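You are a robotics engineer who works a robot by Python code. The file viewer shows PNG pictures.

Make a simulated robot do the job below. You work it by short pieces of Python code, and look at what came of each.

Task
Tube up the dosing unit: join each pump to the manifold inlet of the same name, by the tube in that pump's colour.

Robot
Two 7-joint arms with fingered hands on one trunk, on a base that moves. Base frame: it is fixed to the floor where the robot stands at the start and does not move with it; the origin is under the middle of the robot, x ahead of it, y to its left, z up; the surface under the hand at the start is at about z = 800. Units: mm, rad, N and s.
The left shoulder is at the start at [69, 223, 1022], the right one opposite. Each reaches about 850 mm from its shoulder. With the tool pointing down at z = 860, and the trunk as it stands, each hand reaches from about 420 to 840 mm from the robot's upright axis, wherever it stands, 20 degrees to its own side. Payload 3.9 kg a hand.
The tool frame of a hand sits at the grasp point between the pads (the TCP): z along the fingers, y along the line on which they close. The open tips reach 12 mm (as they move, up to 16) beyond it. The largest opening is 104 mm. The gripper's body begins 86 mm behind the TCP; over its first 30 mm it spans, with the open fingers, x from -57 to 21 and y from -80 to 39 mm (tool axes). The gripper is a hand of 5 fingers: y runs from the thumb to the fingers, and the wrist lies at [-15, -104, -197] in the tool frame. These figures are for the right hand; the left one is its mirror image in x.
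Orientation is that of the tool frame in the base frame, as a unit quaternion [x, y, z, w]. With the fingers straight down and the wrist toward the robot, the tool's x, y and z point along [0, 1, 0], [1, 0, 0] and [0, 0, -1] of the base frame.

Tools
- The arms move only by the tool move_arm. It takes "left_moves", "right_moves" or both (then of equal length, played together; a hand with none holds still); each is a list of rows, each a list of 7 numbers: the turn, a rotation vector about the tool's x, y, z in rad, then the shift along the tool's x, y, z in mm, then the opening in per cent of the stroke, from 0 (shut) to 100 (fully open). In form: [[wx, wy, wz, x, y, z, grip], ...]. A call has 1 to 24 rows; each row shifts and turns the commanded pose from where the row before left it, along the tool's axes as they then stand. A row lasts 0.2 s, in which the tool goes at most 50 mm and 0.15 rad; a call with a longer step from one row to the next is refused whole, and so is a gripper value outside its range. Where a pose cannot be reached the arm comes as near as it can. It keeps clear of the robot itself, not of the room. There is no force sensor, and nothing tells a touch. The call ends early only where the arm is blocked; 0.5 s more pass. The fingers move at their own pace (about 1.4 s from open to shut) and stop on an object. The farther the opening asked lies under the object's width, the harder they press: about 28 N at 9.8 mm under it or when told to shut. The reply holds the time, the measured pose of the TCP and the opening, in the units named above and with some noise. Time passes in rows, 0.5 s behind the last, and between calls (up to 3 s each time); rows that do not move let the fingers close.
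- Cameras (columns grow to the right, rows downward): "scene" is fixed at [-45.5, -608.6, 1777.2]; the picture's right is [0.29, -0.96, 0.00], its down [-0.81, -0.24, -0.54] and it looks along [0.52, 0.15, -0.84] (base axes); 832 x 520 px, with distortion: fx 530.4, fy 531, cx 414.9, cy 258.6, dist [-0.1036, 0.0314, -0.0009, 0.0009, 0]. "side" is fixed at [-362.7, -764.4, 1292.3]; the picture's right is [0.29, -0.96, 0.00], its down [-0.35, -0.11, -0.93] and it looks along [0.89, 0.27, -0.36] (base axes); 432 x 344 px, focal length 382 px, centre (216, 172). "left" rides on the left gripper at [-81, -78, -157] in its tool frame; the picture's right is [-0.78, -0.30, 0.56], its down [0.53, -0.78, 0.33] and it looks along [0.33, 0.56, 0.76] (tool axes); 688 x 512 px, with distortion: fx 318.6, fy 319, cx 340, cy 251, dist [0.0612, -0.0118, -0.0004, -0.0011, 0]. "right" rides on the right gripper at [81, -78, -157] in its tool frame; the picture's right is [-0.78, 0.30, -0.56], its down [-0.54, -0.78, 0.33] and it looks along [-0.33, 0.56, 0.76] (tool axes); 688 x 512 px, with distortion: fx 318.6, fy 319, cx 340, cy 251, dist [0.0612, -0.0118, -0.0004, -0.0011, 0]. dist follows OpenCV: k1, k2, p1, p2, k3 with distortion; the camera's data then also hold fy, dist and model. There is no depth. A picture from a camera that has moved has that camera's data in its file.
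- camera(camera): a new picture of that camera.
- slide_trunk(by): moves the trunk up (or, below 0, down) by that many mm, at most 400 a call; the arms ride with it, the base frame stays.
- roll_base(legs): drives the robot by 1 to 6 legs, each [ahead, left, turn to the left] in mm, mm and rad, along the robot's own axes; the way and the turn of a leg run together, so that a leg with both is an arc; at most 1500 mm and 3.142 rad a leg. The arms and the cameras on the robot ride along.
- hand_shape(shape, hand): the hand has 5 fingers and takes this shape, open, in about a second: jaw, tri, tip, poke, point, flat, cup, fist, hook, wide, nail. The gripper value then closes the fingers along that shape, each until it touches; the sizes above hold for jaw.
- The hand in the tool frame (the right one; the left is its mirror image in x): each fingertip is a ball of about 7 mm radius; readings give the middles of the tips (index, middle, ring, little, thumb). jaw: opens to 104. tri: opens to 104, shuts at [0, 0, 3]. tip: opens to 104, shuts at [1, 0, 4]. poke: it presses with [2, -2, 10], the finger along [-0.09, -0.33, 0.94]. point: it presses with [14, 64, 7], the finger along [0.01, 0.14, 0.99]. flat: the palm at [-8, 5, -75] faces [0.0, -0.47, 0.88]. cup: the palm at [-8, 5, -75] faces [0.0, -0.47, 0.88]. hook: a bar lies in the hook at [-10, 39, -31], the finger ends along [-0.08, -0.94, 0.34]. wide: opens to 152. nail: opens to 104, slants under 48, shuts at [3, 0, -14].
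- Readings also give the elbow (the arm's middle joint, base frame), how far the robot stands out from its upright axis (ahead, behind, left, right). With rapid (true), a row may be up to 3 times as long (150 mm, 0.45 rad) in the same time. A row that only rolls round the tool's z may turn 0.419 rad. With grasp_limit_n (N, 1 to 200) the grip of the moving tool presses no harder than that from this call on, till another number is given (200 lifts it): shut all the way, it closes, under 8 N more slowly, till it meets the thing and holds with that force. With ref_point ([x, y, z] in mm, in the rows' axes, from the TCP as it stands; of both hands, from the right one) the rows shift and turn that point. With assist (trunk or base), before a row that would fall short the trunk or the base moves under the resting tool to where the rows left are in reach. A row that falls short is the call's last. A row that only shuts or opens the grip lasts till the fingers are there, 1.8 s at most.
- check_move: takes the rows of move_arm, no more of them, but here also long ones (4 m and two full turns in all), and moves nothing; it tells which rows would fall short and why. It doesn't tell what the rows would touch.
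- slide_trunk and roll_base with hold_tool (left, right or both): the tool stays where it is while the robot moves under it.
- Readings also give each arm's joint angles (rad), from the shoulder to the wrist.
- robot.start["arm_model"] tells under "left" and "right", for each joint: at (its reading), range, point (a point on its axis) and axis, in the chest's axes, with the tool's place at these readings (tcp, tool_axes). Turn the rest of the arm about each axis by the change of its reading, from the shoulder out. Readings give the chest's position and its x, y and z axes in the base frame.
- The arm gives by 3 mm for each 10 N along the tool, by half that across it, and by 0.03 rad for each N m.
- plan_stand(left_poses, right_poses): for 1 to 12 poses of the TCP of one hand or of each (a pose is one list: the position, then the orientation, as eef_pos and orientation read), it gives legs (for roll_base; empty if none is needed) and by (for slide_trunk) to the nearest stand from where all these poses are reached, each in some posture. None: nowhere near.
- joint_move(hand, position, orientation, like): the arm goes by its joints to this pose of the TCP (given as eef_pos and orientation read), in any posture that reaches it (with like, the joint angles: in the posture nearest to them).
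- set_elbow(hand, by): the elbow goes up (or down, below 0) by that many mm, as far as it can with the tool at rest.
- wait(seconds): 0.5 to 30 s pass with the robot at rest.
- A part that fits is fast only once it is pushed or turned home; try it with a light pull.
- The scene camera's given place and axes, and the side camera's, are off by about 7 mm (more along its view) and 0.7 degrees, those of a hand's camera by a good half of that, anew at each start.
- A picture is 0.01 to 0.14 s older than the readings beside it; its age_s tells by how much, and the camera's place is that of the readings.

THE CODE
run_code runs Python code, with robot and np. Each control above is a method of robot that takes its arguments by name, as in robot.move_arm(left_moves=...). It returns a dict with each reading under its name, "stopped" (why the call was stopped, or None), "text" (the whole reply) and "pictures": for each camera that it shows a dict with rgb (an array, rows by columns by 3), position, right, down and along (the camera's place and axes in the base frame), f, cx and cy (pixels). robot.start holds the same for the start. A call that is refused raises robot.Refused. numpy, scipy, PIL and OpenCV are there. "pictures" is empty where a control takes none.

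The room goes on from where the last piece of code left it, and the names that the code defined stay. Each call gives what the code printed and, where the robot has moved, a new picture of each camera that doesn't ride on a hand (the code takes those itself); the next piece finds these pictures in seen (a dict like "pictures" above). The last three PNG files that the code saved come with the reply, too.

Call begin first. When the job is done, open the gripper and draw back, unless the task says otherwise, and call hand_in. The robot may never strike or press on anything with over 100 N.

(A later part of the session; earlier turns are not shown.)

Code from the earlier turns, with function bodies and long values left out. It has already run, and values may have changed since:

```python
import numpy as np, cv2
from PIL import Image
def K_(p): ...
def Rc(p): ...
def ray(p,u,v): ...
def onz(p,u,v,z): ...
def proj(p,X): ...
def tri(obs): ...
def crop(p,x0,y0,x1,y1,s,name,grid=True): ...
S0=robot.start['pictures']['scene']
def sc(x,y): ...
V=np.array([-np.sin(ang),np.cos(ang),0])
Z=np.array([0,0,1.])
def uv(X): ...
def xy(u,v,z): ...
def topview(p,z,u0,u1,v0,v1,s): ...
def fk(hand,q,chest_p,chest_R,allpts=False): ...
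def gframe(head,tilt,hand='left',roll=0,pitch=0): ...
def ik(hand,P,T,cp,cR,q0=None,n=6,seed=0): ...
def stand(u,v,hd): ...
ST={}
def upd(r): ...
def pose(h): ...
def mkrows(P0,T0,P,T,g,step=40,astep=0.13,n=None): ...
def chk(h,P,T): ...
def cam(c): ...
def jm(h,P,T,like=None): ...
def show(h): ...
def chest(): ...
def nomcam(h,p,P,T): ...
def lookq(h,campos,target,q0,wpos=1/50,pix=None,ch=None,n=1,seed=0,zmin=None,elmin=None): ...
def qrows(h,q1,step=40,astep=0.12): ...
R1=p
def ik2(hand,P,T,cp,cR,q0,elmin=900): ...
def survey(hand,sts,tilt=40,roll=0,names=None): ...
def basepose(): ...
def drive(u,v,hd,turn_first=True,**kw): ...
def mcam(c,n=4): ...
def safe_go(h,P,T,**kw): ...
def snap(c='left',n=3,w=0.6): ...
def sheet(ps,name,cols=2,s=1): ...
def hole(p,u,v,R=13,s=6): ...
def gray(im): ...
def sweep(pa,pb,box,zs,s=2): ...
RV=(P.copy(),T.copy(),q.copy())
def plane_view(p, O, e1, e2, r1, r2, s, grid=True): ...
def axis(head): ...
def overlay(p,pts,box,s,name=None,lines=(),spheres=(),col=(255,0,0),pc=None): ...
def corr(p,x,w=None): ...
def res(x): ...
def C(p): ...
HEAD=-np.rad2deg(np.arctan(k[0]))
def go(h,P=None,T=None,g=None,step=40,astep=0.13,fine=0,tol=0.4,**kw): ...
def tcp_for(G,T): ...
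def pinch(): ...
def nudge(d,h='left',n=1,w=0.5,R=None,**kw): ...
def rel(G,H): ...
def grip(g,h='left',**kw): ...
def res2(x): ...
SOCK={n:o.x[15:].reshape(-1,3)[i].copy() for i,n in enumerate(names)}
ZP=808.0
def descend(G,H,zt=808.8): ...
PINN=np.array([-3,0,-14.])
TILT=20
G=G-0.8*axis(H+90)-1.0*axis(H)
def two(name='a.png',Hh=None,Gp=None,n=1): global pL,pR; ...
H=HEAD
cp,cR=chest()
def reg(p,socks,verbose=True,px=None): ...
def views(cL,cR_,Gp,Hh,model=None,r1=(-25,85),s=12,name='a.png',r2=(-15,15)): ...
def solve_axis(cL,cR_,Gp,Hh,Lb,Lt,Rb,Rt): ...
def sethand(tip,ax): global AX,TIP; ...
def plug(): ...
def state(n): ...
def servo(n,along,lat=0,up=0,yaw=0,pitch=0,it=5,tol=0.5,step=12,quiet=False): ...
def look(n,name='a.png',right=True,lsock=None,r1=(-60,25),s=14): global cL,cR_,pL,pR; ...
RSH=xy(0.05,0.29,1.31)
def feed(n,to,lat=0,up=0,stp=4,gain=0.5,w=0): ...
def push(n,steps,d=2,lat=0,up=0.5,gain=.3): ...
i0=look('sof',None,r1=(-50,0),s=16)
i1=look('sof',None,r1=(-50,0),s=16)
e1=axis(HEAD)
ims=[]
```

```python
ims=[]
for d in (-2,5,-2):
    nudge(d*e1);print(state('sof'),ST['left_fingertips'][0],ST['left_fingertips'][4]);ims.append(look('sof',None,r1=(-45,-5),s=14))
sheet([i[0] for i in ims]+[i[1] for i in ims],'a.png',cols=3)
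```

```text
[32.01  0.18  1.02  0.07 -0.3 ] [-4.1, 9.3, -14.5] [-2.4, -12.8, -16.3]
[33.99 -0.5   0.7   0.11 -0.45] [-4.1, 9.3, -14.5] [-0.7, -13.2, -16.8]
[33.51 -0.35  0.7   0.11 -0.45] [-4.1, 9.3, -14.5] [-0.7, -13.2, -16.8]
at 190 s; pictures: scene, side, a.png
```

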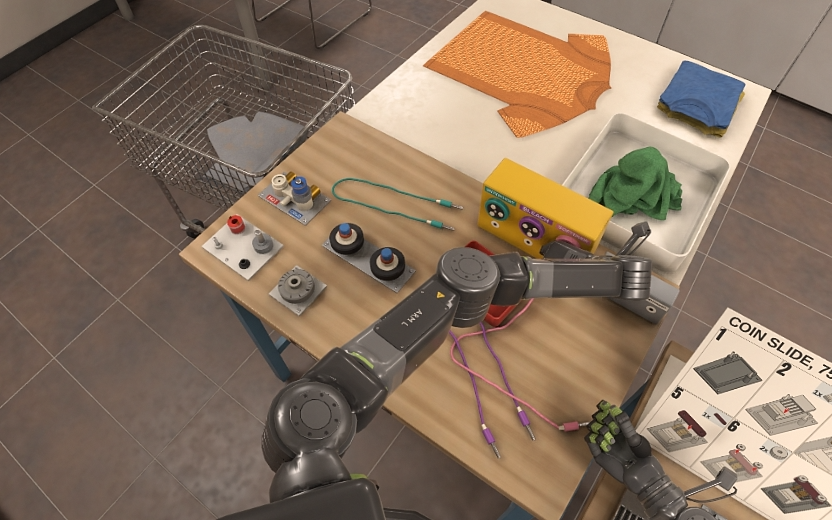

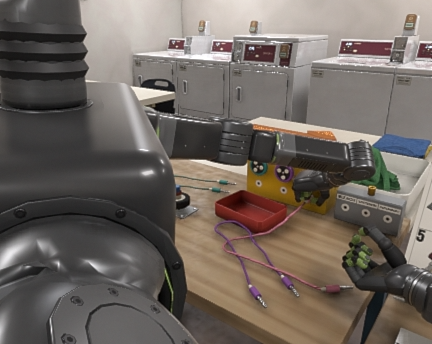

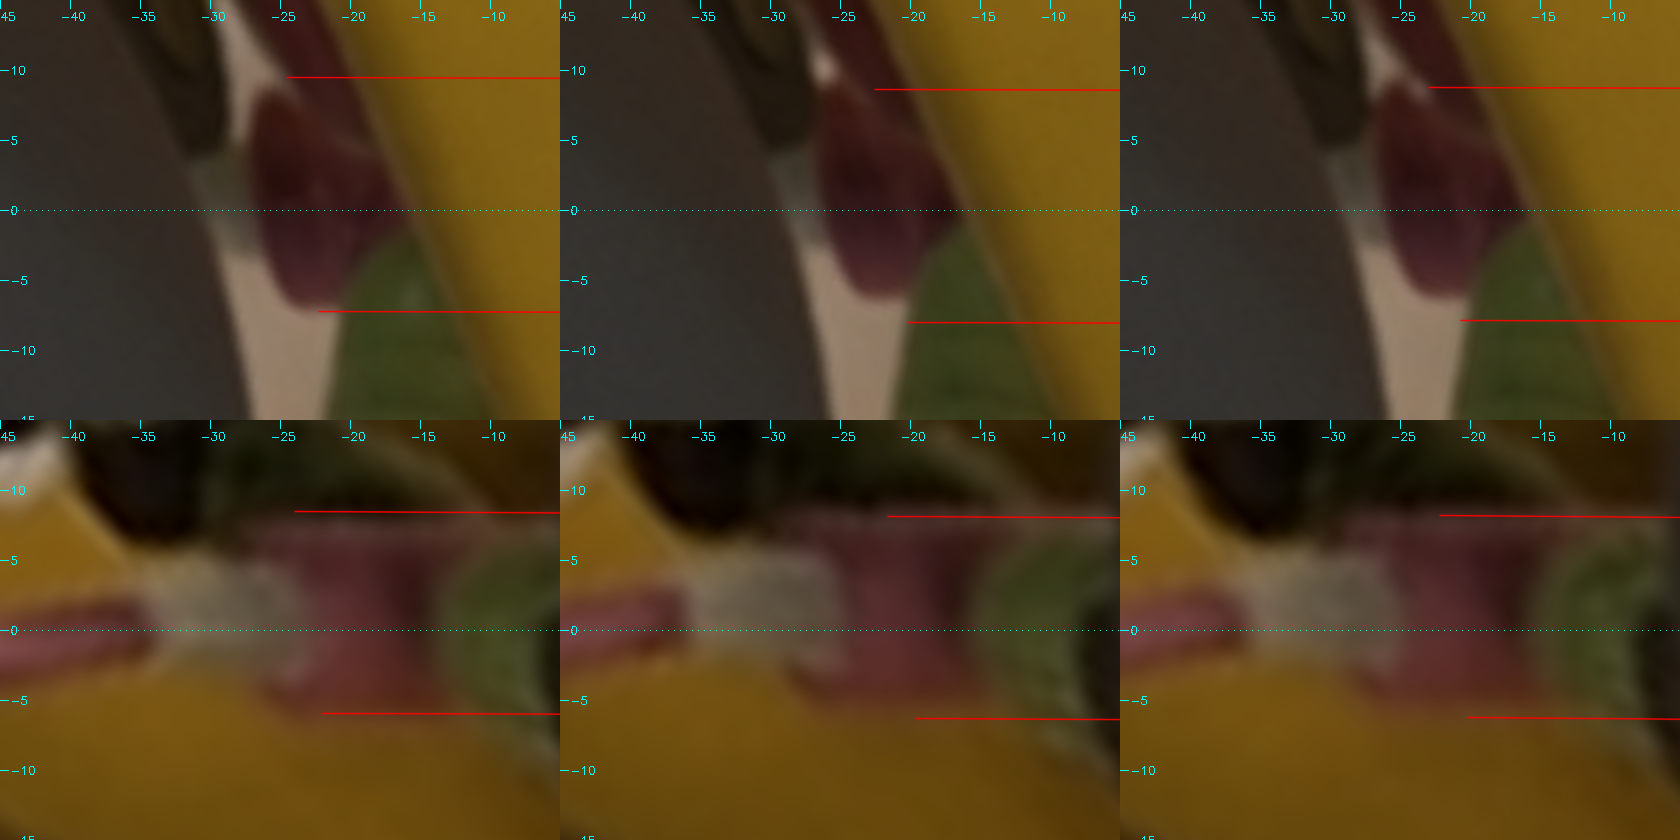

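```python
def release():
    grip(28)
    nudge(-14*e1+8*Z,n=2,w=0);nudge(-35*e1+35*Z,n=3,w=0)
release()
T=gframe(-30,35);safe_go('left',tcp_for(xy(700,-520,915),T),T,step=25)
pL=snap();pR=snap('right',w=0)
cL=reg(pL,['m1','m2']);cR_=C(pR);cR_['position']=cR_['position']+RSH
views(cL,cR_,SOCK['sof'],HEAD,(SOCK['sof']+28.5*e1,e1),r1=(-60,25),s=14)
Image.fromarray(pL['rgb']).save('b.png')
```

```text
grip 28 29.8 [-2.2, 21.9, -14.2] [-2.2, -23.4, -15.5]
left m1 px err [-0.82 -0.87] shift [-0.22 -0.8  -0.08] area 48.6
left m2 px err [-1.43 -1.44] shift [-0.41 -1.05  0.05] area 67.6
at 197 s; pictures: scene, side, a.png, b.png
```

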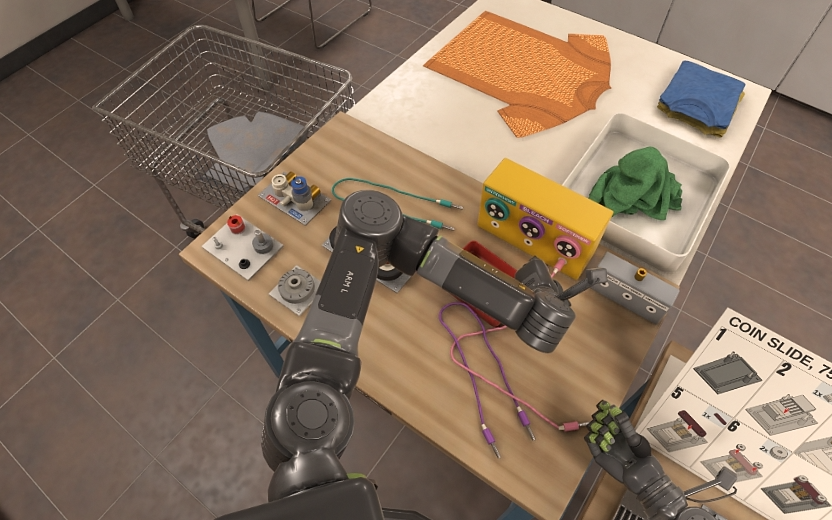

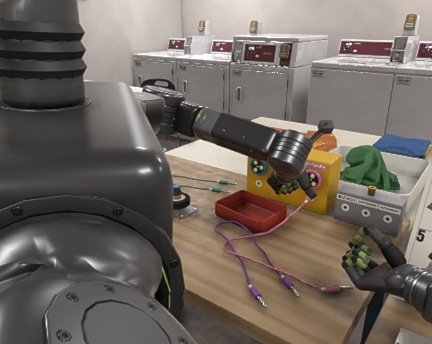

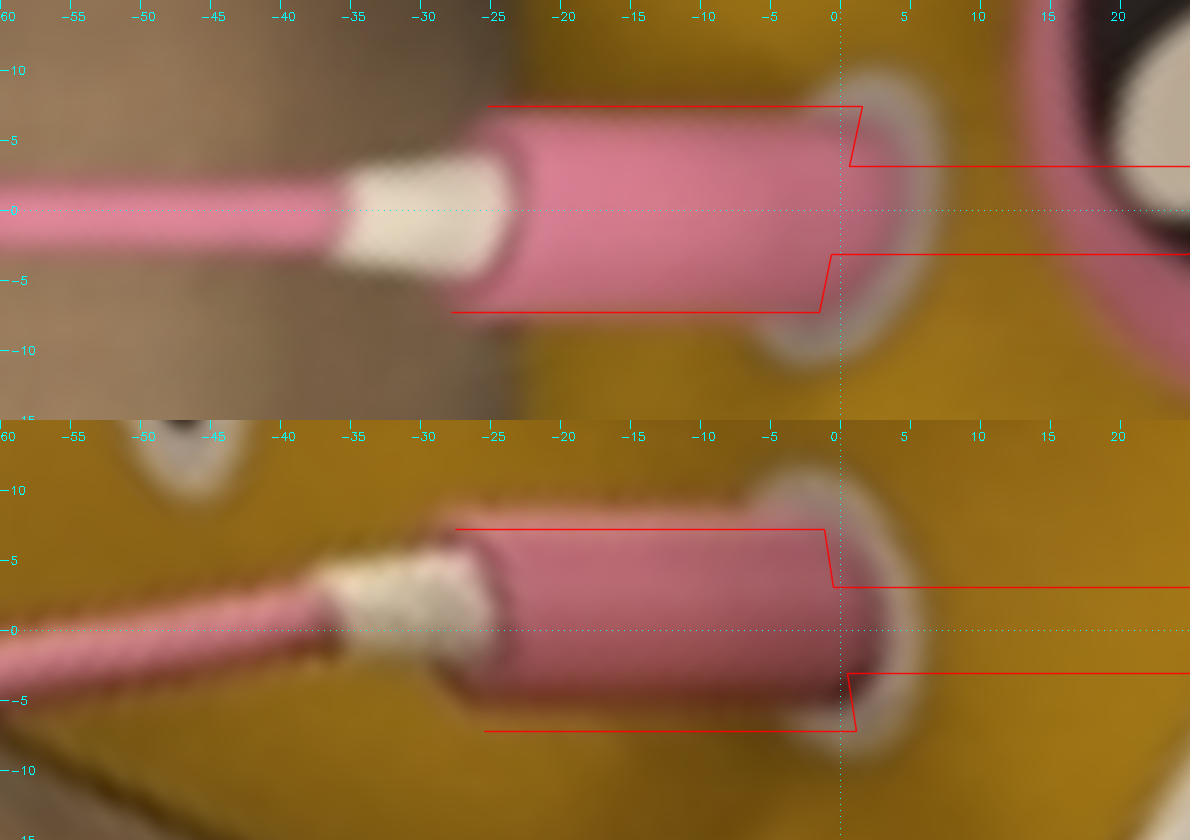

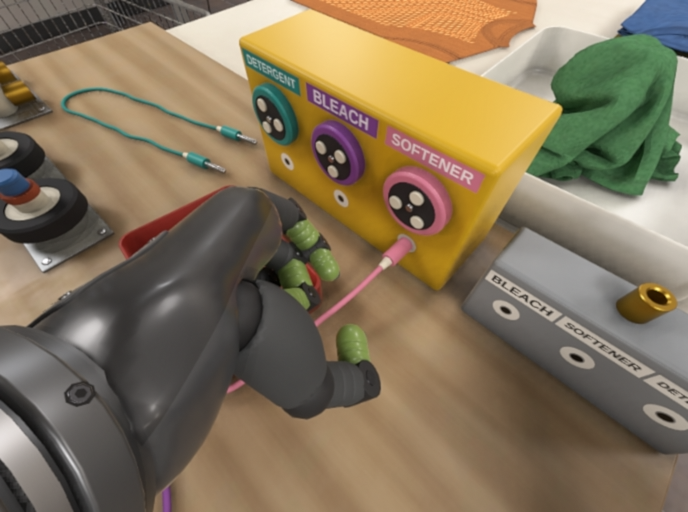

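```python
RPARK=(xy(380,-800,1000),RV[1])
safe_go('right',*RPARK);show('right')
T=gframe(-70,30);safe_go('left',tcp_for(xy(600,-560,930),T),T,step=30);show('left')
pL=snap();Image.fromarray(pL['rgb']).save('b.png')
Image.fromarray(topview(C(pL),808,350,850,-780,-280,2.4)).save('a.png')
```

```text
right uvz [ 380.31 -801.43  998.4 ] q [1.028, 0.696, -1.148, 1.637, 2.382, -0.958, 1.185] elbow [  -17.93 -1034.97  1010.9 ] w 12.5
left uvz [ 600.52 -561.77  916.9 ] q [1.304, 1.375, -1.51, 2.339, 0.527, -1.361, 2.321] elbow [ 465.69 -191.92 1126.5 ] w 29.8
at 200 s; pictures: scene, side, b.png, a.png
```

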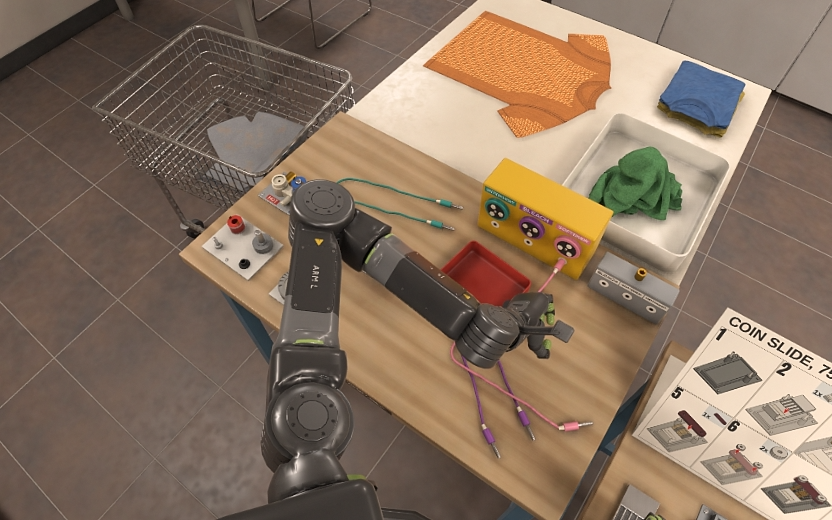

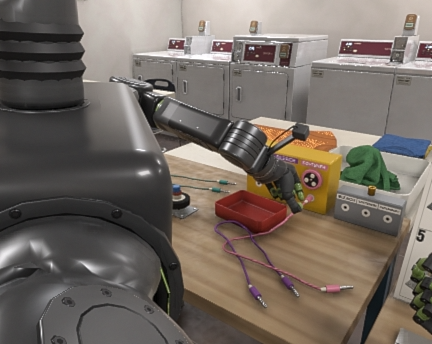

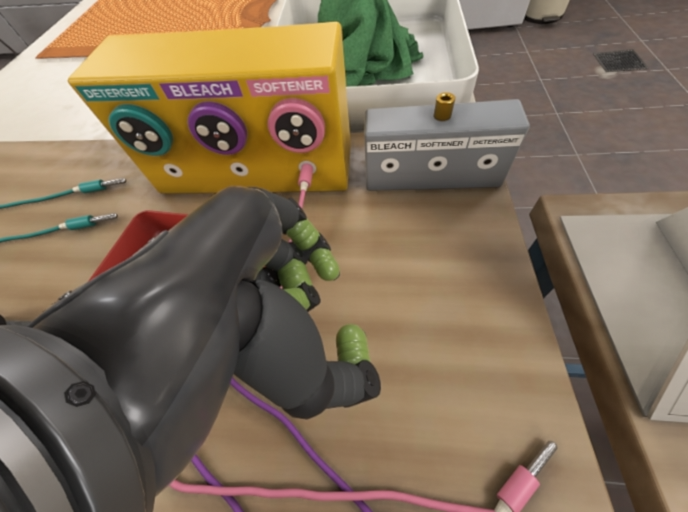

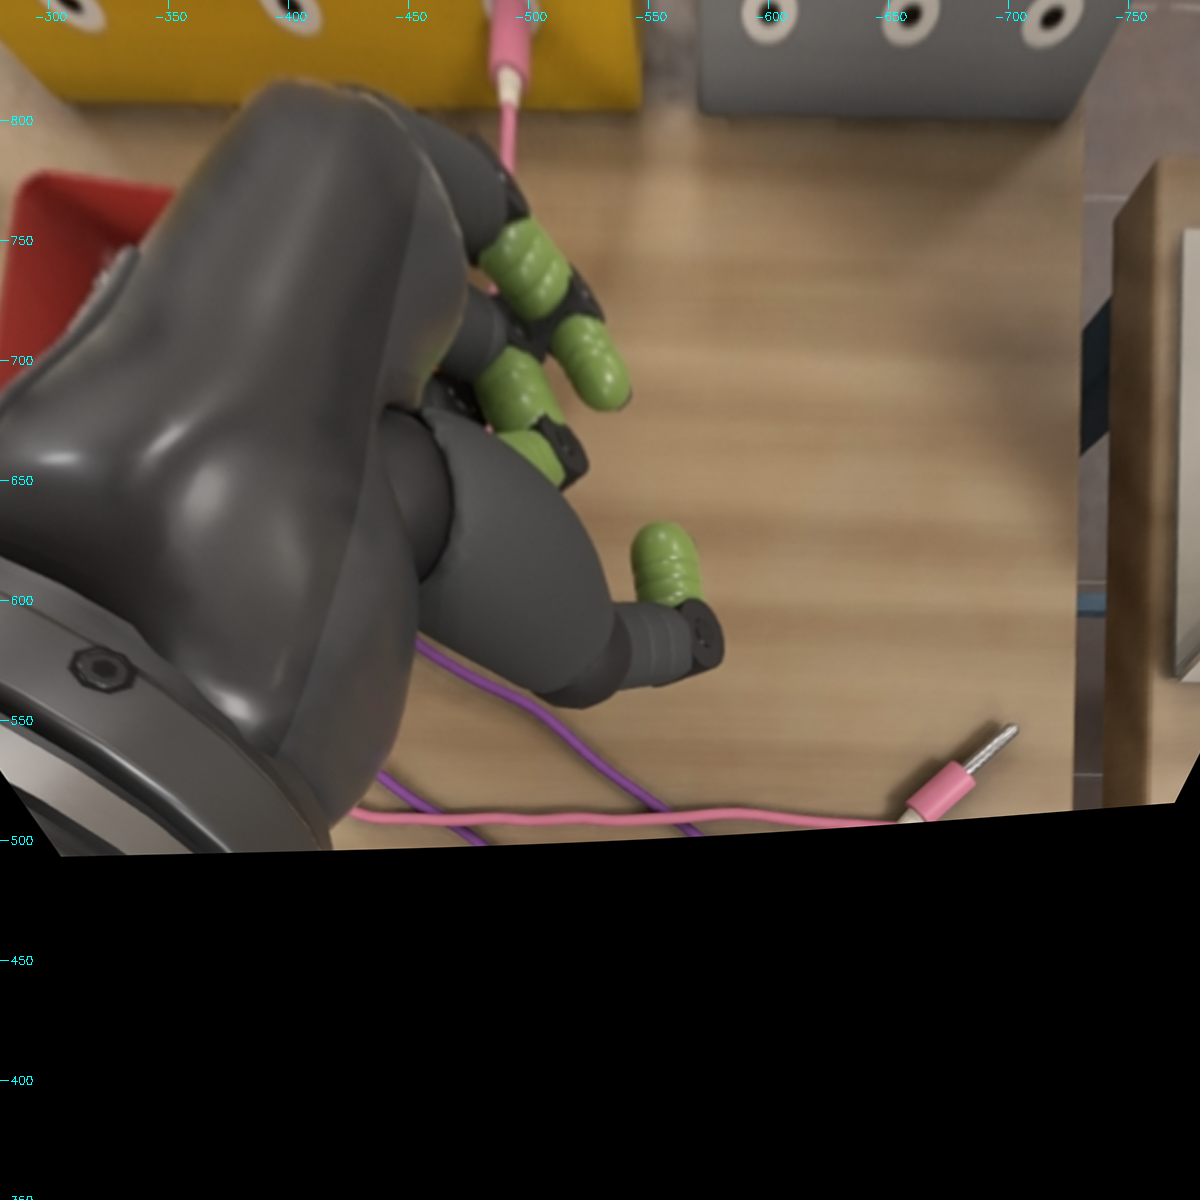

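```python
RFAR=(xy(350,-930,1020),RV[1])
safe_go('right',*RFAR);show('right')
def hover(Gn,Hn,h=28,via=None):
    global G,H,T
    G,H=Gn.copy(),Hn;T=gframe(H,TILT)
    if via is not None and not safe_go('left',tcp_for(G+Z*via,T),T,step=30): return
    if not safe_go('left',tcp_for(G+Z*h,T),T,step=20): return
    p=snap(n=1);show('left');print(rel(G,H))
    Image.fromarray(plane_view(C(p),G,axis(H),axis(H+90),(-70,70),(-45,45),9)).save('a.png')
hover(xy(519.5,-671.5,ZP)-1.5*axis(-49),-49,via=90)
```

```text
right uvz [ 351.65 -929.73 1022.2 ] q [1.086, 0.784, -1.058, 1.339, 2.513, -1.318, 1.049] elbow [  -39.35 -1049.79  1034.5 ] w 12.5
left uvz [ 518.68 -670.56  822.5 ] q [1.335, 0.646, -1.74, 2.039, 0.71, -1.915, 2.918] elbow [ 522.88 -412.65 1072.1 ] w 29.8
[-1.72 -0.02 28.68]
at 206 s; pictures: scene, side, a.png
```

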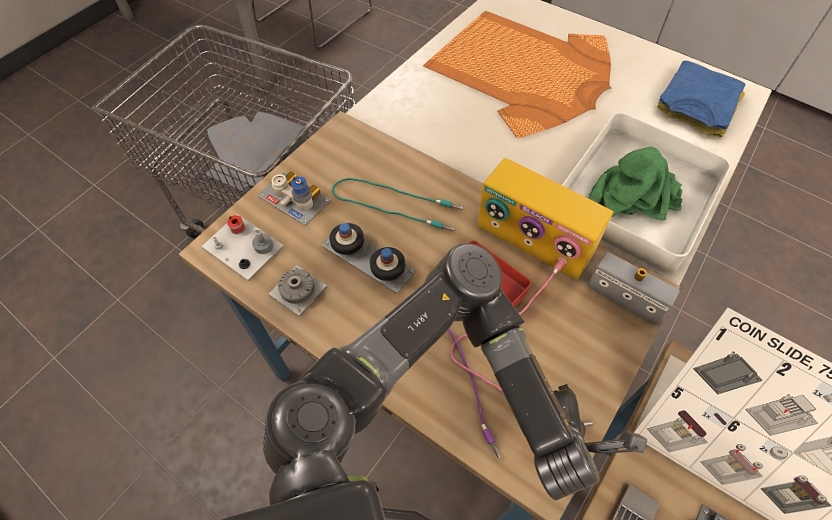

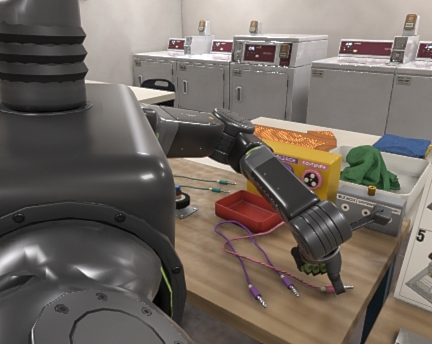

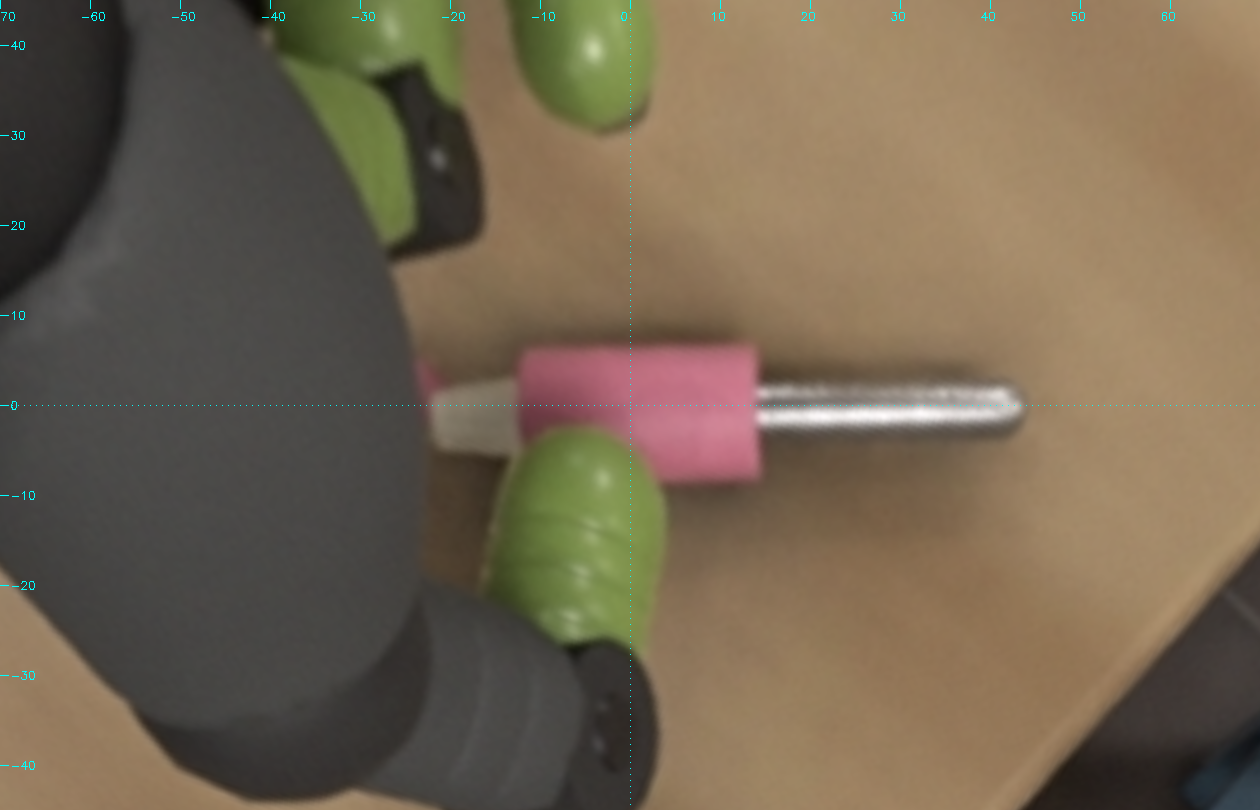

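```python
def pick(dal=0,dlat=0,dh=0,name='a.png'):
    global G,H,T
    G=G+dal*axis(H)+dlat*axis(H+90);H=H+dh;T=gframe(H,TILT)
    go('left',tcp_for(G+Z*5,T),T,step=8);upd(robot.wait(seconds=.5));print(rel(G,H))
    for i in range(5):
        d=rel(G,H);dz=min(2.5,max(1.5,d[2]+1));nudge(-Z*dz-.5*d[0]*axis(H)-.5*d[1]*axis(H+90),w=0);d2=rel(G,H);print(d2,ST['left_grip_width'])
        if d2[2]<-0.8 or (d2[2]<1.5 and d2[2]>d[2]-0.7): break
    grip(0,grasp_limit_n=5);upd(robot.wait(seconds=1));print(rel(G,H),ST['left_grip_width'])
    f=lambda:plane_view(C(snap(w=0,n=1)),pinch(),axis(H),axis(H+90),(-50,70),(-35,35),7)
    ims=[f()]
    nudge(Z*16,n=2);print(rel(G,H),ST['left_grip_width']);ims.append(f())
    if ST['left_grip_width']>6:
        grip(0,grasp_limit_n=10);ims.append(f());grip(0,grasp_limit_n=18);upd(robot.wait(seconds=.5));ims.append(f())
    sheet(ims,name)
pick(-0.8,-1.0,1.0)
```

```text
[-0.44  0.02  4.58]
[-0.03  0.81  3.88] 29.8
[ 0.41 -0.23 -0.52] 29.8
[ 0.33 -0.31 -0.63] 29.8
grip 0 10.4 [-3.7, 10.1, -13.8] [-2.1, -14.9, -15.6]
[-0.47 -0.3   0.08] 8.4
[-0.7   0.67 14.88] 9.0
grip 0 8.3 [-4.1, 10.0, -12.9] [-2.9, -13.4, -15.7]
grip 0 7.2 [-3.6, 9.6, -13.8] [-2.9, -13.4, -15.7]
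at 216 s; pictures: scene, side, a.png
```

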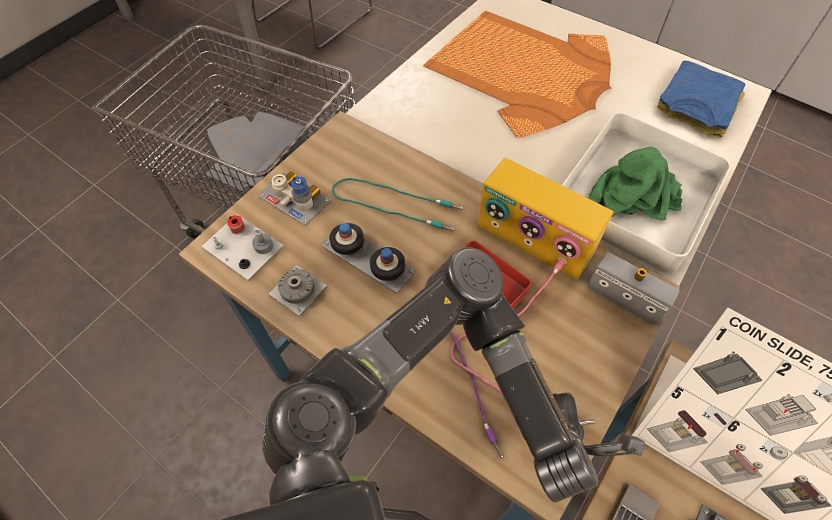

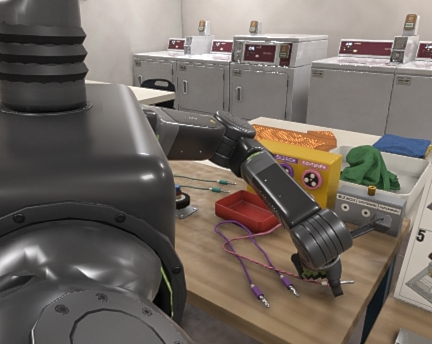

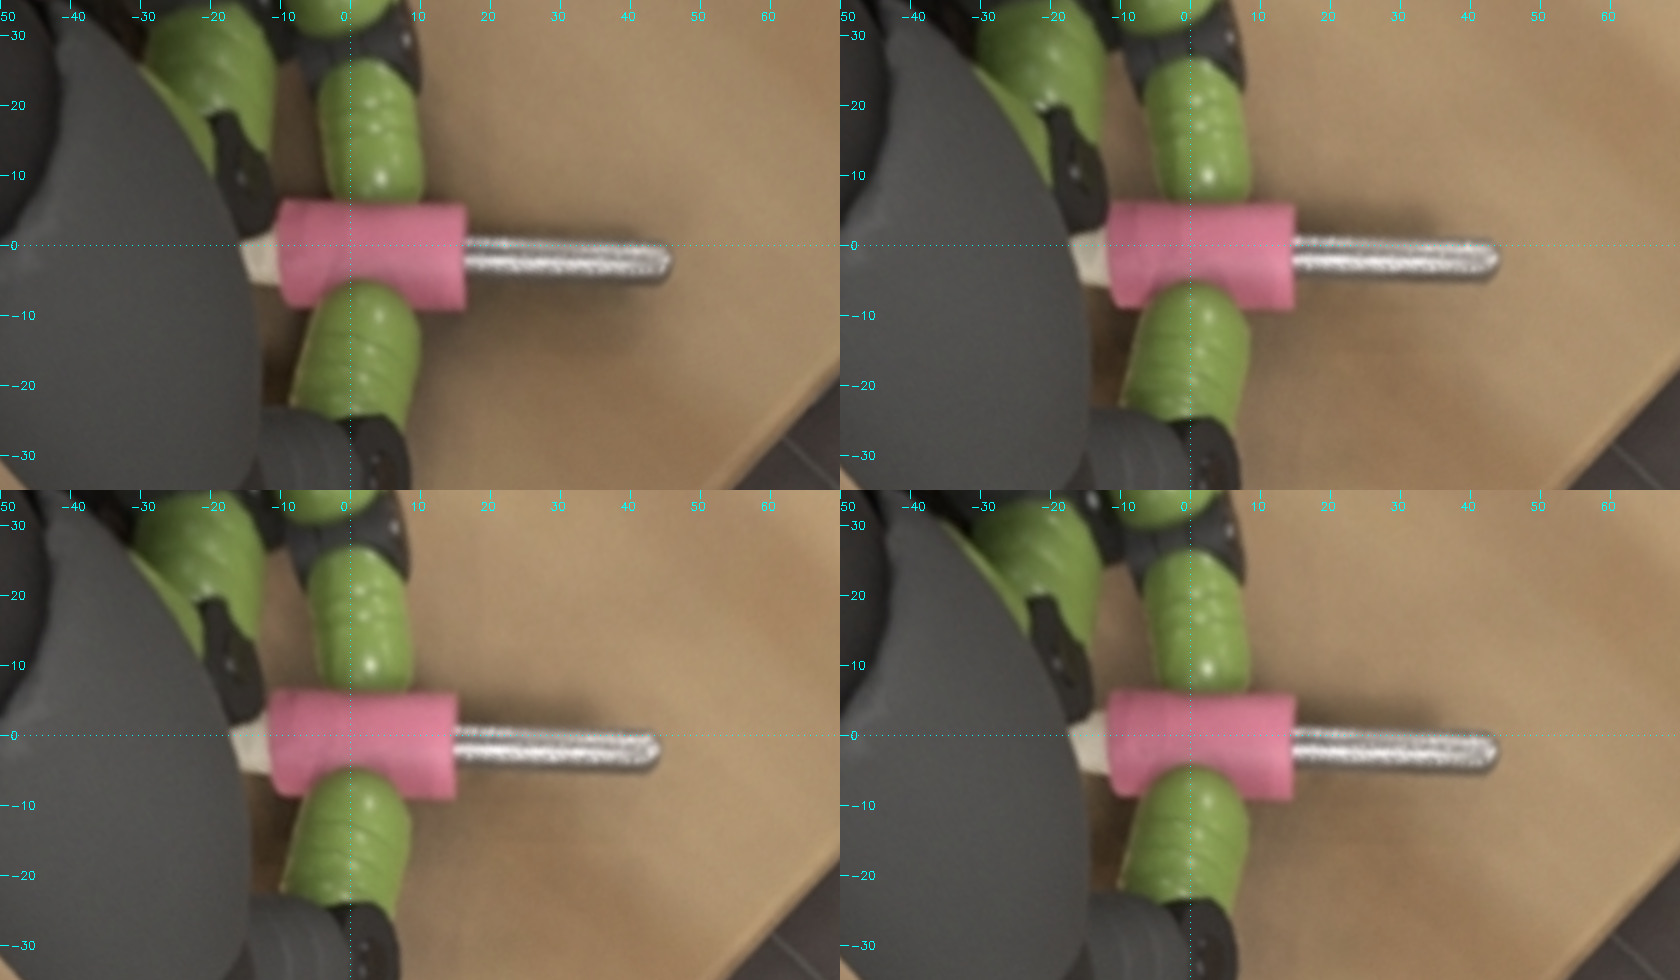

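```python
cS=C(pR)
X1,e=tri([(S0,726,308),(C(R1),*(262,0))]) if False else (None,None)
# sign's left edge from the close right-camera view and the scene view
def edge_plane(c,a,b):
    o_,d1=ray(c,*a);_,d2=ray(c,*b);n=np.cross(d1,d2);return o_,n/np.linalg.norm(n)
crop(pR,0,0,688,250,2,'a.png')
oA,nA=edge_plane(C(R1),(208,129),(262,0))
for px in [(633,433),(726,308)]:
    o_,d_=ray(S0,*px);print('scene ray at v=-778',uv(o_+d_*(-778-o_@V)/(d_@V)))
oB,nB=edge_plane(cS,(0,161),(487,17))
for z in (810,900,1000,1040):
    print(z,uv(np.linalg.solve(np.array([nA,nB,Z]),np.array([nA@oA,nB@oB,z]))))
cp,cR=chest()
for tilt,roll in [(20,-20),(20,-30),(20,-35)]:
    for n in ['m1','m2','m3']:
        T_=gframe(HEAD,tilt,roll=roll);ms=[]
        for back in (70,12):
            e,mg,q=ik2('left',SOCK[n]-back*axis(HEAD)-T_@PINN,T_,cp,cR,np.array([0.9,.9,-1.0,1.7,.3,-1.7,2.6]),elmin=930);pts=fk('left',q,cp,cR,True)[2];ms.append(f'{e:.1f}/{mg:.2f} q{np.round(q,1).tolist()} el{uv(pts[3])[2]:.0f} wr{uv(pts[5]).round()}')
        print(tilt,roll,n,ms)
```

```text
Traceback (most recent call last):
  File "code68", line 8, in <module>
    oA,nA=edge_plane(C(R1),(208,129),(262,0))
                     ~^^^^
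  File "code37", line 17, in C
    def C(p): return corr(p,CAL[p['c']],WOFF[p['c']])
                                ~^^^^^
KeyError: 'c'
at 216 s; pictures: a.png
```

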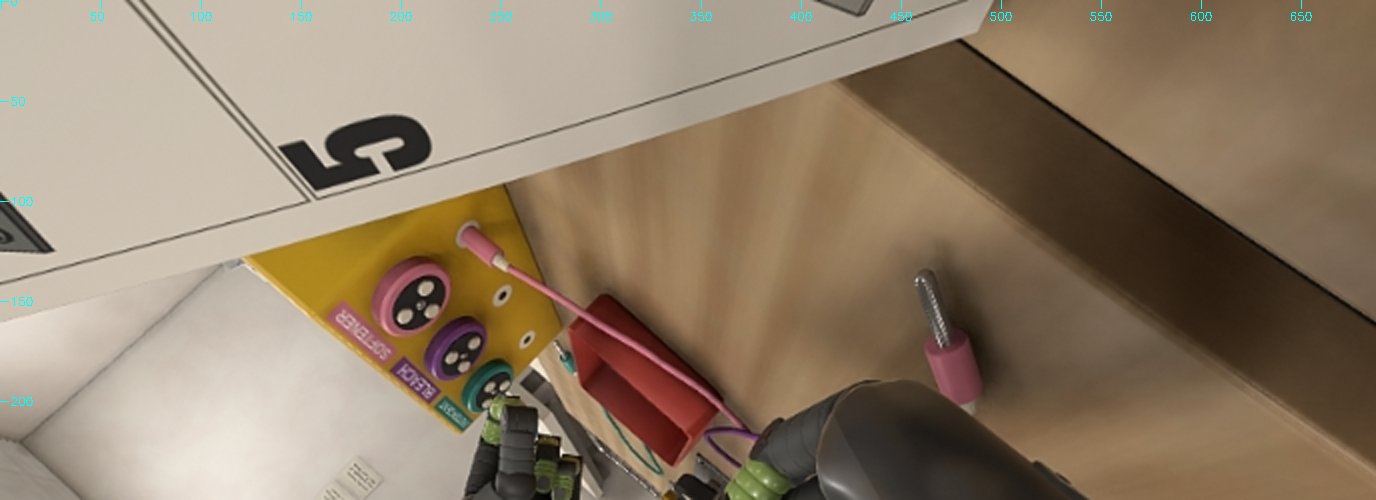

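```python
R1['c']='right'
oA,nA=edge_plane(C(R1),(208,129),(262,0))
for px in [(633,433),(726,308)]:
    o_,d_=ray(S0,*px);print('scene ray at v=-778',uv(o_+d_*(-778-o_@V)/(d_@V)))
oB,nB=edge_plane(cS,(0,161),(487,17))
for z in (810,900,1000,1040):
    print(z,uv(np.linalg.solve(np.array([nA,nB,Z]),np.array([nA@oA,nB@oB,z]))))
cp,cR=chest()
for tilt,roll in [(20,-20),(20,-30),(20,-35)]:
    for n in ['m1','m2','m3']:
        T_=gframe(HEAD,tilt,roll=roll);ms=[]
        for back in (70,12):
            e,mg,q=ik2('left',SOCK[n]-back*axis(HEAD)-T_@PINN,T_,cp,cR,np.array([0.9,.9,-1.0,1.7,.3,-1.7,2.6]),elmin=930);pts=fk('left',q,cp,cR,True)[2];ms.append(f'{e:.1f}/{mg:.2f} q{np.round(q,1).tolist()} el{uv(pts[3])[2]:.0f} wr{uv(pts[5]).round()}')
        print(tilt,roll,n,ms)
```

```text
scene ray at v=-778 [ 570.9 -778.   820.8]
scene ray at v=-778 [ 725.98 -778.   1064.68]
810 [ 568.94 -771.31  810.  ]
900 [ 621.38 -772.14  900.  ]
1000 [ 679.64 -773.07 1000.  ]
1040 [ 702.95 -773.44 1040.  ]
20 -20 m1 ['0.0/0.17 q[1.0, 0.7, -0.8, 1.3, 0.6, -1.8, 2.7] el1001 wr[ 656. -636. 1033.]', '0.0/0.26 q[1.0, 0.5, -0.6, 1.0, 0.4, -1.7, 2.5] el999 wr[ 714. -637. 1033.]']
20 -20 m2 ['0.0/0.12 q[1.0, 0.4, -0.6, 1.2, 0.3, -1.9, 2.6] el977 wr[ 655. -688. 1033.]', '0.0/0.34 q[1.2, 0.4, -0.9, 0.8, 0.5, -1.7, 2.5] el1031 wr[ 713. -689. 1033.]']
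20 -20 m3 ['0.0/0.16 q[1.0, 0.2, -0.5, 1.0, 0.1, -1.9, 2.5] el982 wr[ 654. -740. 1034.]', '0.0/0.41 q[1.3, 0.2, -0.9, 0.4, 0.5, -1.6, 2.5] el1059 wr[ 712. -741. 1034.]']
20 -30 m1 ['0.0/0.18 q[0.8, 0.6, -0.4, 1.4, 0.4, -1.8, 2.6] el954 wr[ 657. -602. 1038.]', '0.0/0.35 q[1.0, 0.6, -0.6, 1.1, 0.5, -1.7, 2.5] el994 wr[ 715. -604. 1038.]']
20 -30 m2 ['0.0/0.19 q[0.9, 0.5, -0.5, 1.3, 0.4, -1.8, 2.6] el958 wr[ 656. -654. 1038.]', '0.0/0.38 q[1.1, 0.5, -0.7, 0.9, 0.5, -1.6, 2.5] el1009 wr[ 714. -656. 1038.]']
20 -30 m3 ['0.0/0.21 q[0.9, 0.3, -0.4, 1.1, 0.2, -1.8, 2.6] el964 wr[ 655. -706. 1038.]', '0.0/0.42 q[1.1, 0.3, -0.4, 0.7, 0.2, -1.6, 2.5] el1015 wr[ 713. -707. 1038.]']
20 -35 m1 ['0.0/0.23 q[0.7, 0.6, -0.4, 1.4, 0.5, -1.8, 2.6] el947 wr[ 657. -585. 1038.]', '0.0/0.39 q[0.9, 0.6, -0.5, 1.1, 0.6, -1.6, 2.5] el990 wr[ 715. -586. 1038.]']
20 -35 m2 ['0.0/0.22 q[0.8, 0.4, -0.4, 1.3, 0.4, -1.8, 2.6] el946 wr[ 656. -637. 1038.]', '0.0/0.43 q[1.0, 0.5, -0.6, 1.0, 0.6, -1.6, 2.6] el1004 wr[ 714. -638. 1038.]']
20 -35 m3 ['0.0/0.27 q[0.9, 0.4, -0.5, 1.2, 0.4, -1.7, 2.6] el966 wr[ 655. -689. 1038.]', '0.0/0.45 q[1.1, 0.3, -0.5, 0.8, 0.4, -1.6, 2.5] el1009 wr[ 713. -690. 1038.]']
at 216 s; pictures: none, as the robot has not moved
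```

```python
d=rel(G,H);nudge(-Z*(d[2]-1.0),n=2);print(rel(G,H))
grip(28);nudge(Z*30,n=2,w=0)
P2POS=(G.copy(),H)
T=gframe(-55,25);safe_go('left',tcp_for(xy(560,-600,940),T),T,step=30)
T=gframe(-75,25);safe_go('left',tcp_for(xy(680,-350,960),T),T,step=35)
safe_go('left',tcp_for(xy(790,-210,920),T),T,step=35);show('left')
pL=snap();Image.fromarray(pL['rgb']).save('b.png')
Image.fromarray(topview(C(pL),808,680,900,-400,-100,4)).save('a.png')
```

```text
[1.11 0.32 1.18]
grip 28 29.3 [-2.2, 21.3, -14.7] [-1.7, -22.9, -15.6]
left uvz [ 789.55 -214.76  904.7 ] q [1.543, 1.772, -1.751, 1.306, 1.74, -0.567, 0.546] elbow [ 370.71 -112.01 1151.8 ] w 29.3
at 227 s; pictures: scene, side, b.png, a.png
```

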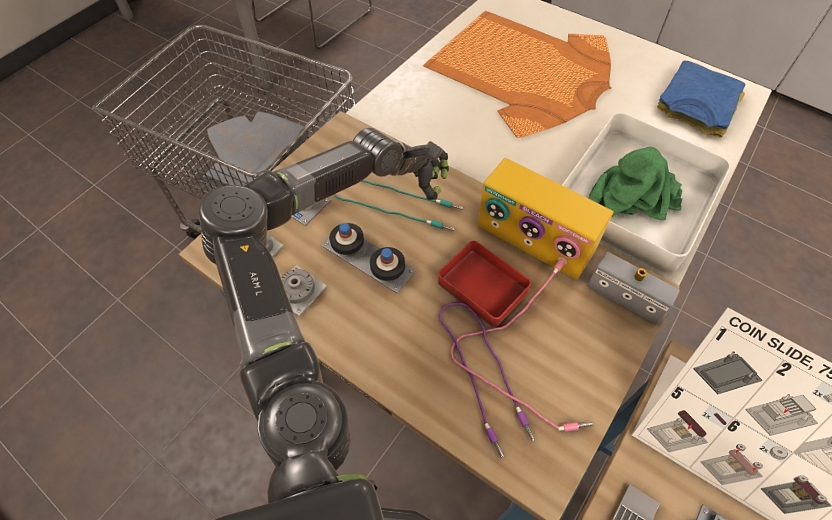

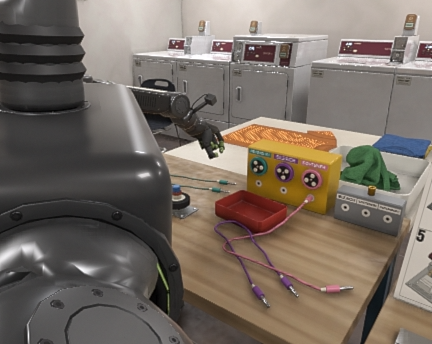

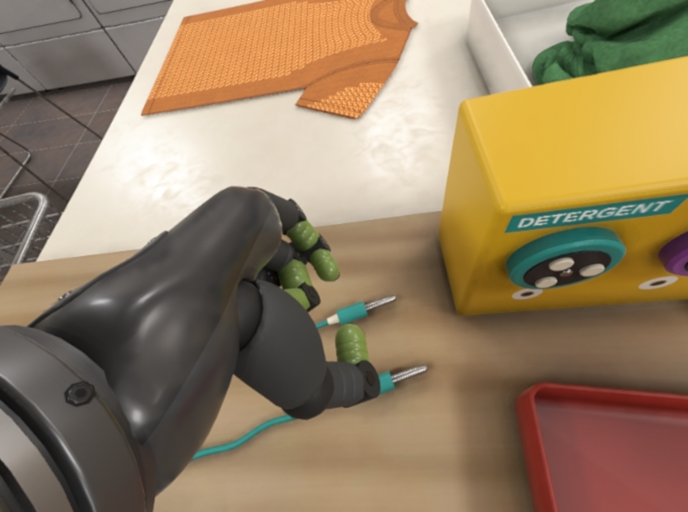

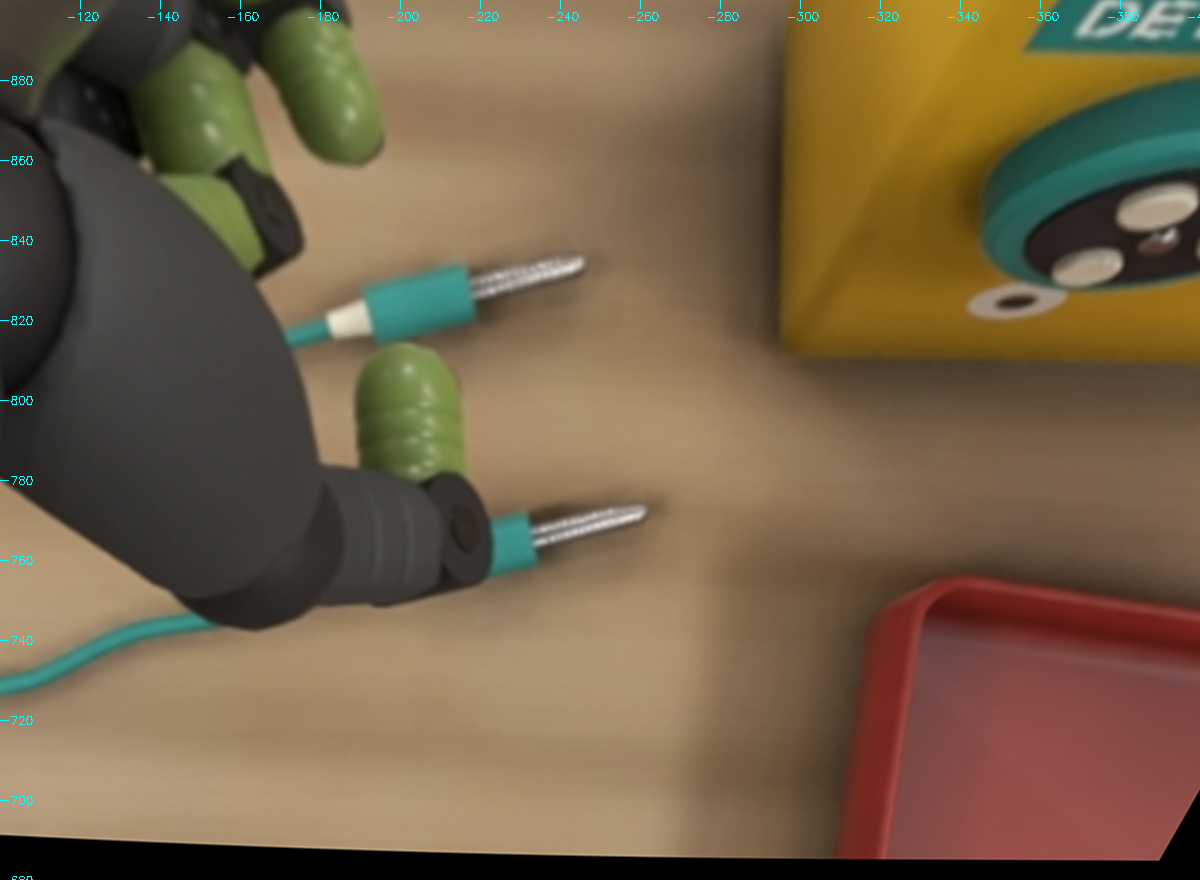

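```python
Image.fromarray(topview(C(pL),839.7,690,830,-440,-290,6)).save('b.png')
grip(25)
hover(xy(824.5,-205,ZP)-1.5*axis(-75.6),-75.6)
```

```text
grip 25 25.3 [-2.1, 19.5, -13.5] [-2.8, -20.6, -14.1]
left uvz [ 826.24 -206.87  821.3 ] q [1.426, 1.539, -1.946, 1.016, 2.105, -0.365, 0.264] elbow [ 428.77 -155.72 1139.4 ] w 25.3
[ 1.75  1.14 27.48]
at 230 s; pictures: scene, side, b.png, a.png
```

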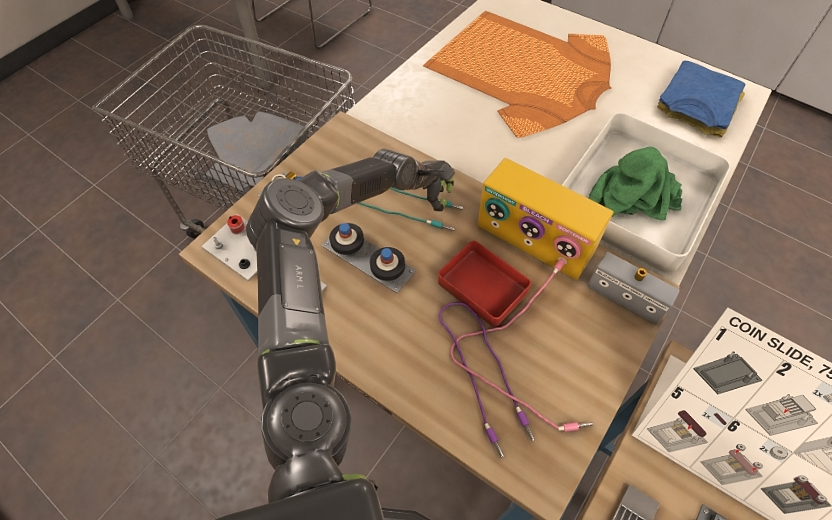

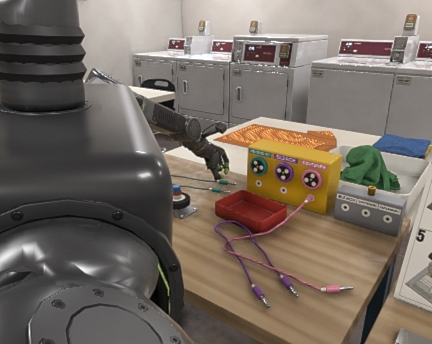

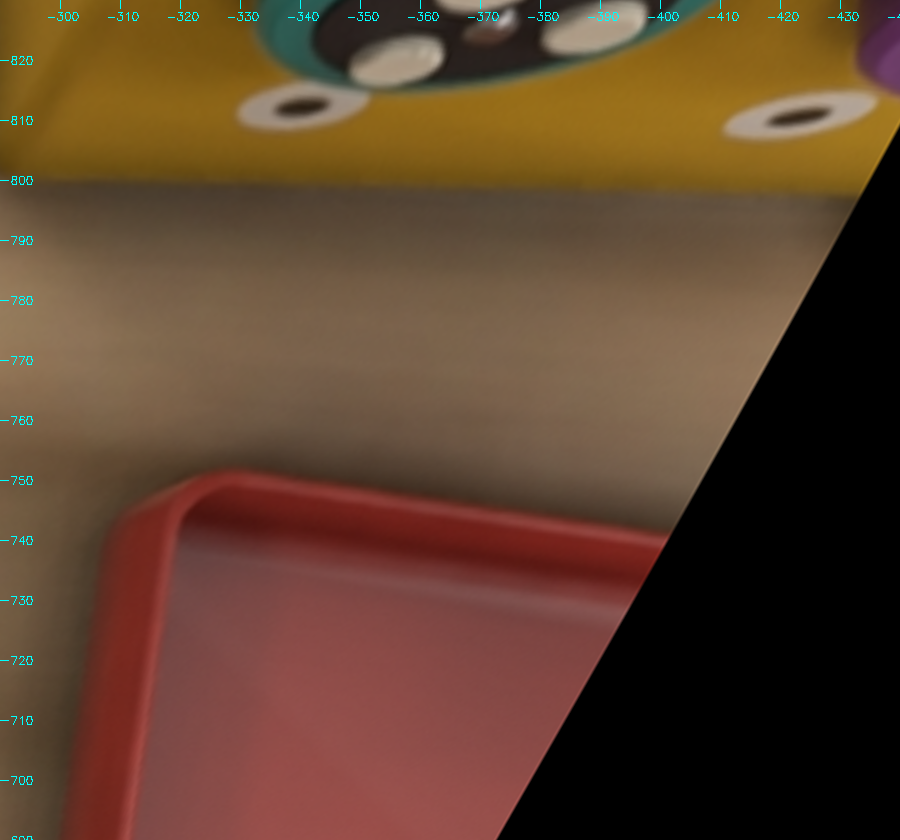

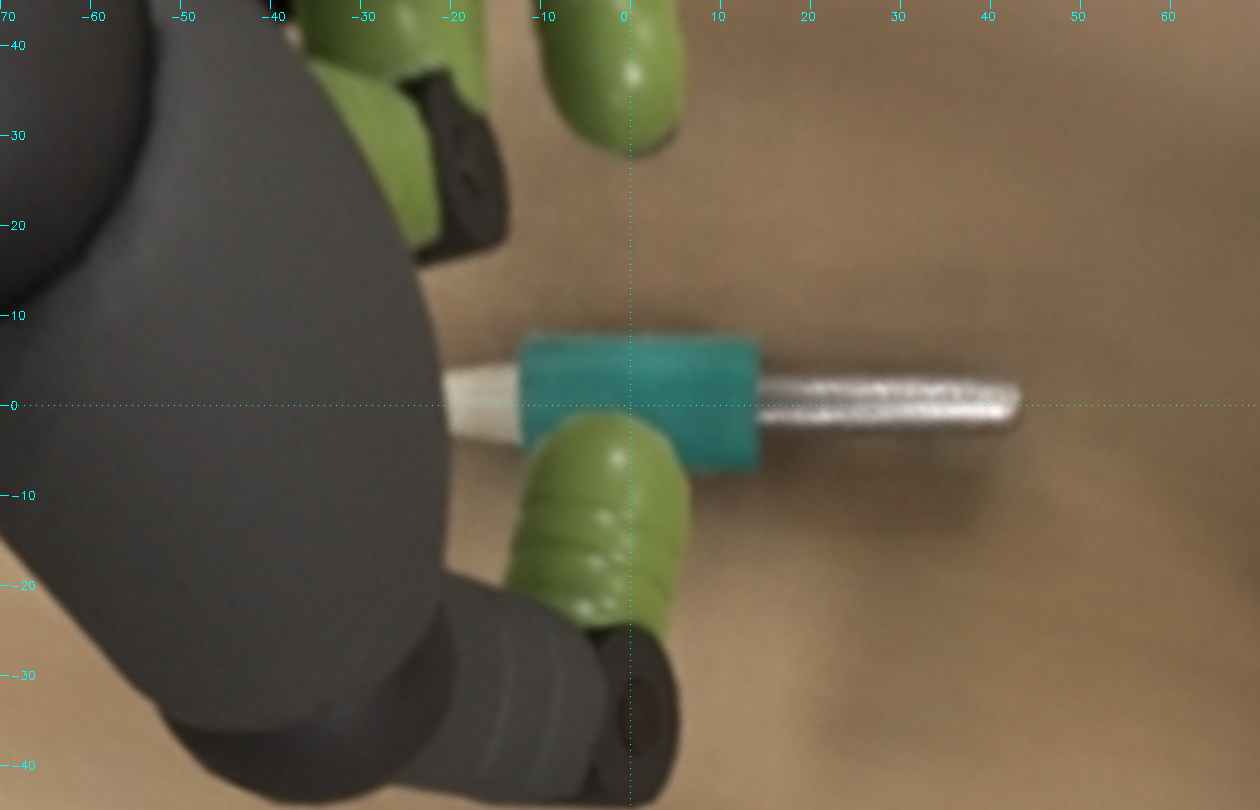

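```python
pick(-0.8,0.3,0)
```

```text
[-2.83 -0.97  3.98]
[-1.85 -0.01  3.38] 25.3
[0.3  0.43 0.98] 25.3
[-0.77 -0.05  0.18] 25.3
[-0.76 -0.25 -0.02] 25.9
grip 0 11.1 [-4.0, 11.0, -14.1] [-2.3, -13.7, -15.8]
[-0.82 -0.79 -0.62] 9.7
[-0.26  0.11 12.28] 8.9
grip 0 8.1 [-4.4, 9.8, -13.0] [-2.7, -14.4, -14.5]
grip 0 8.0 [-4.1, 9.6, -13.5] [-2.7, -14.4, -14.5]
at 241 s; pictures: scene, side, a.png
```

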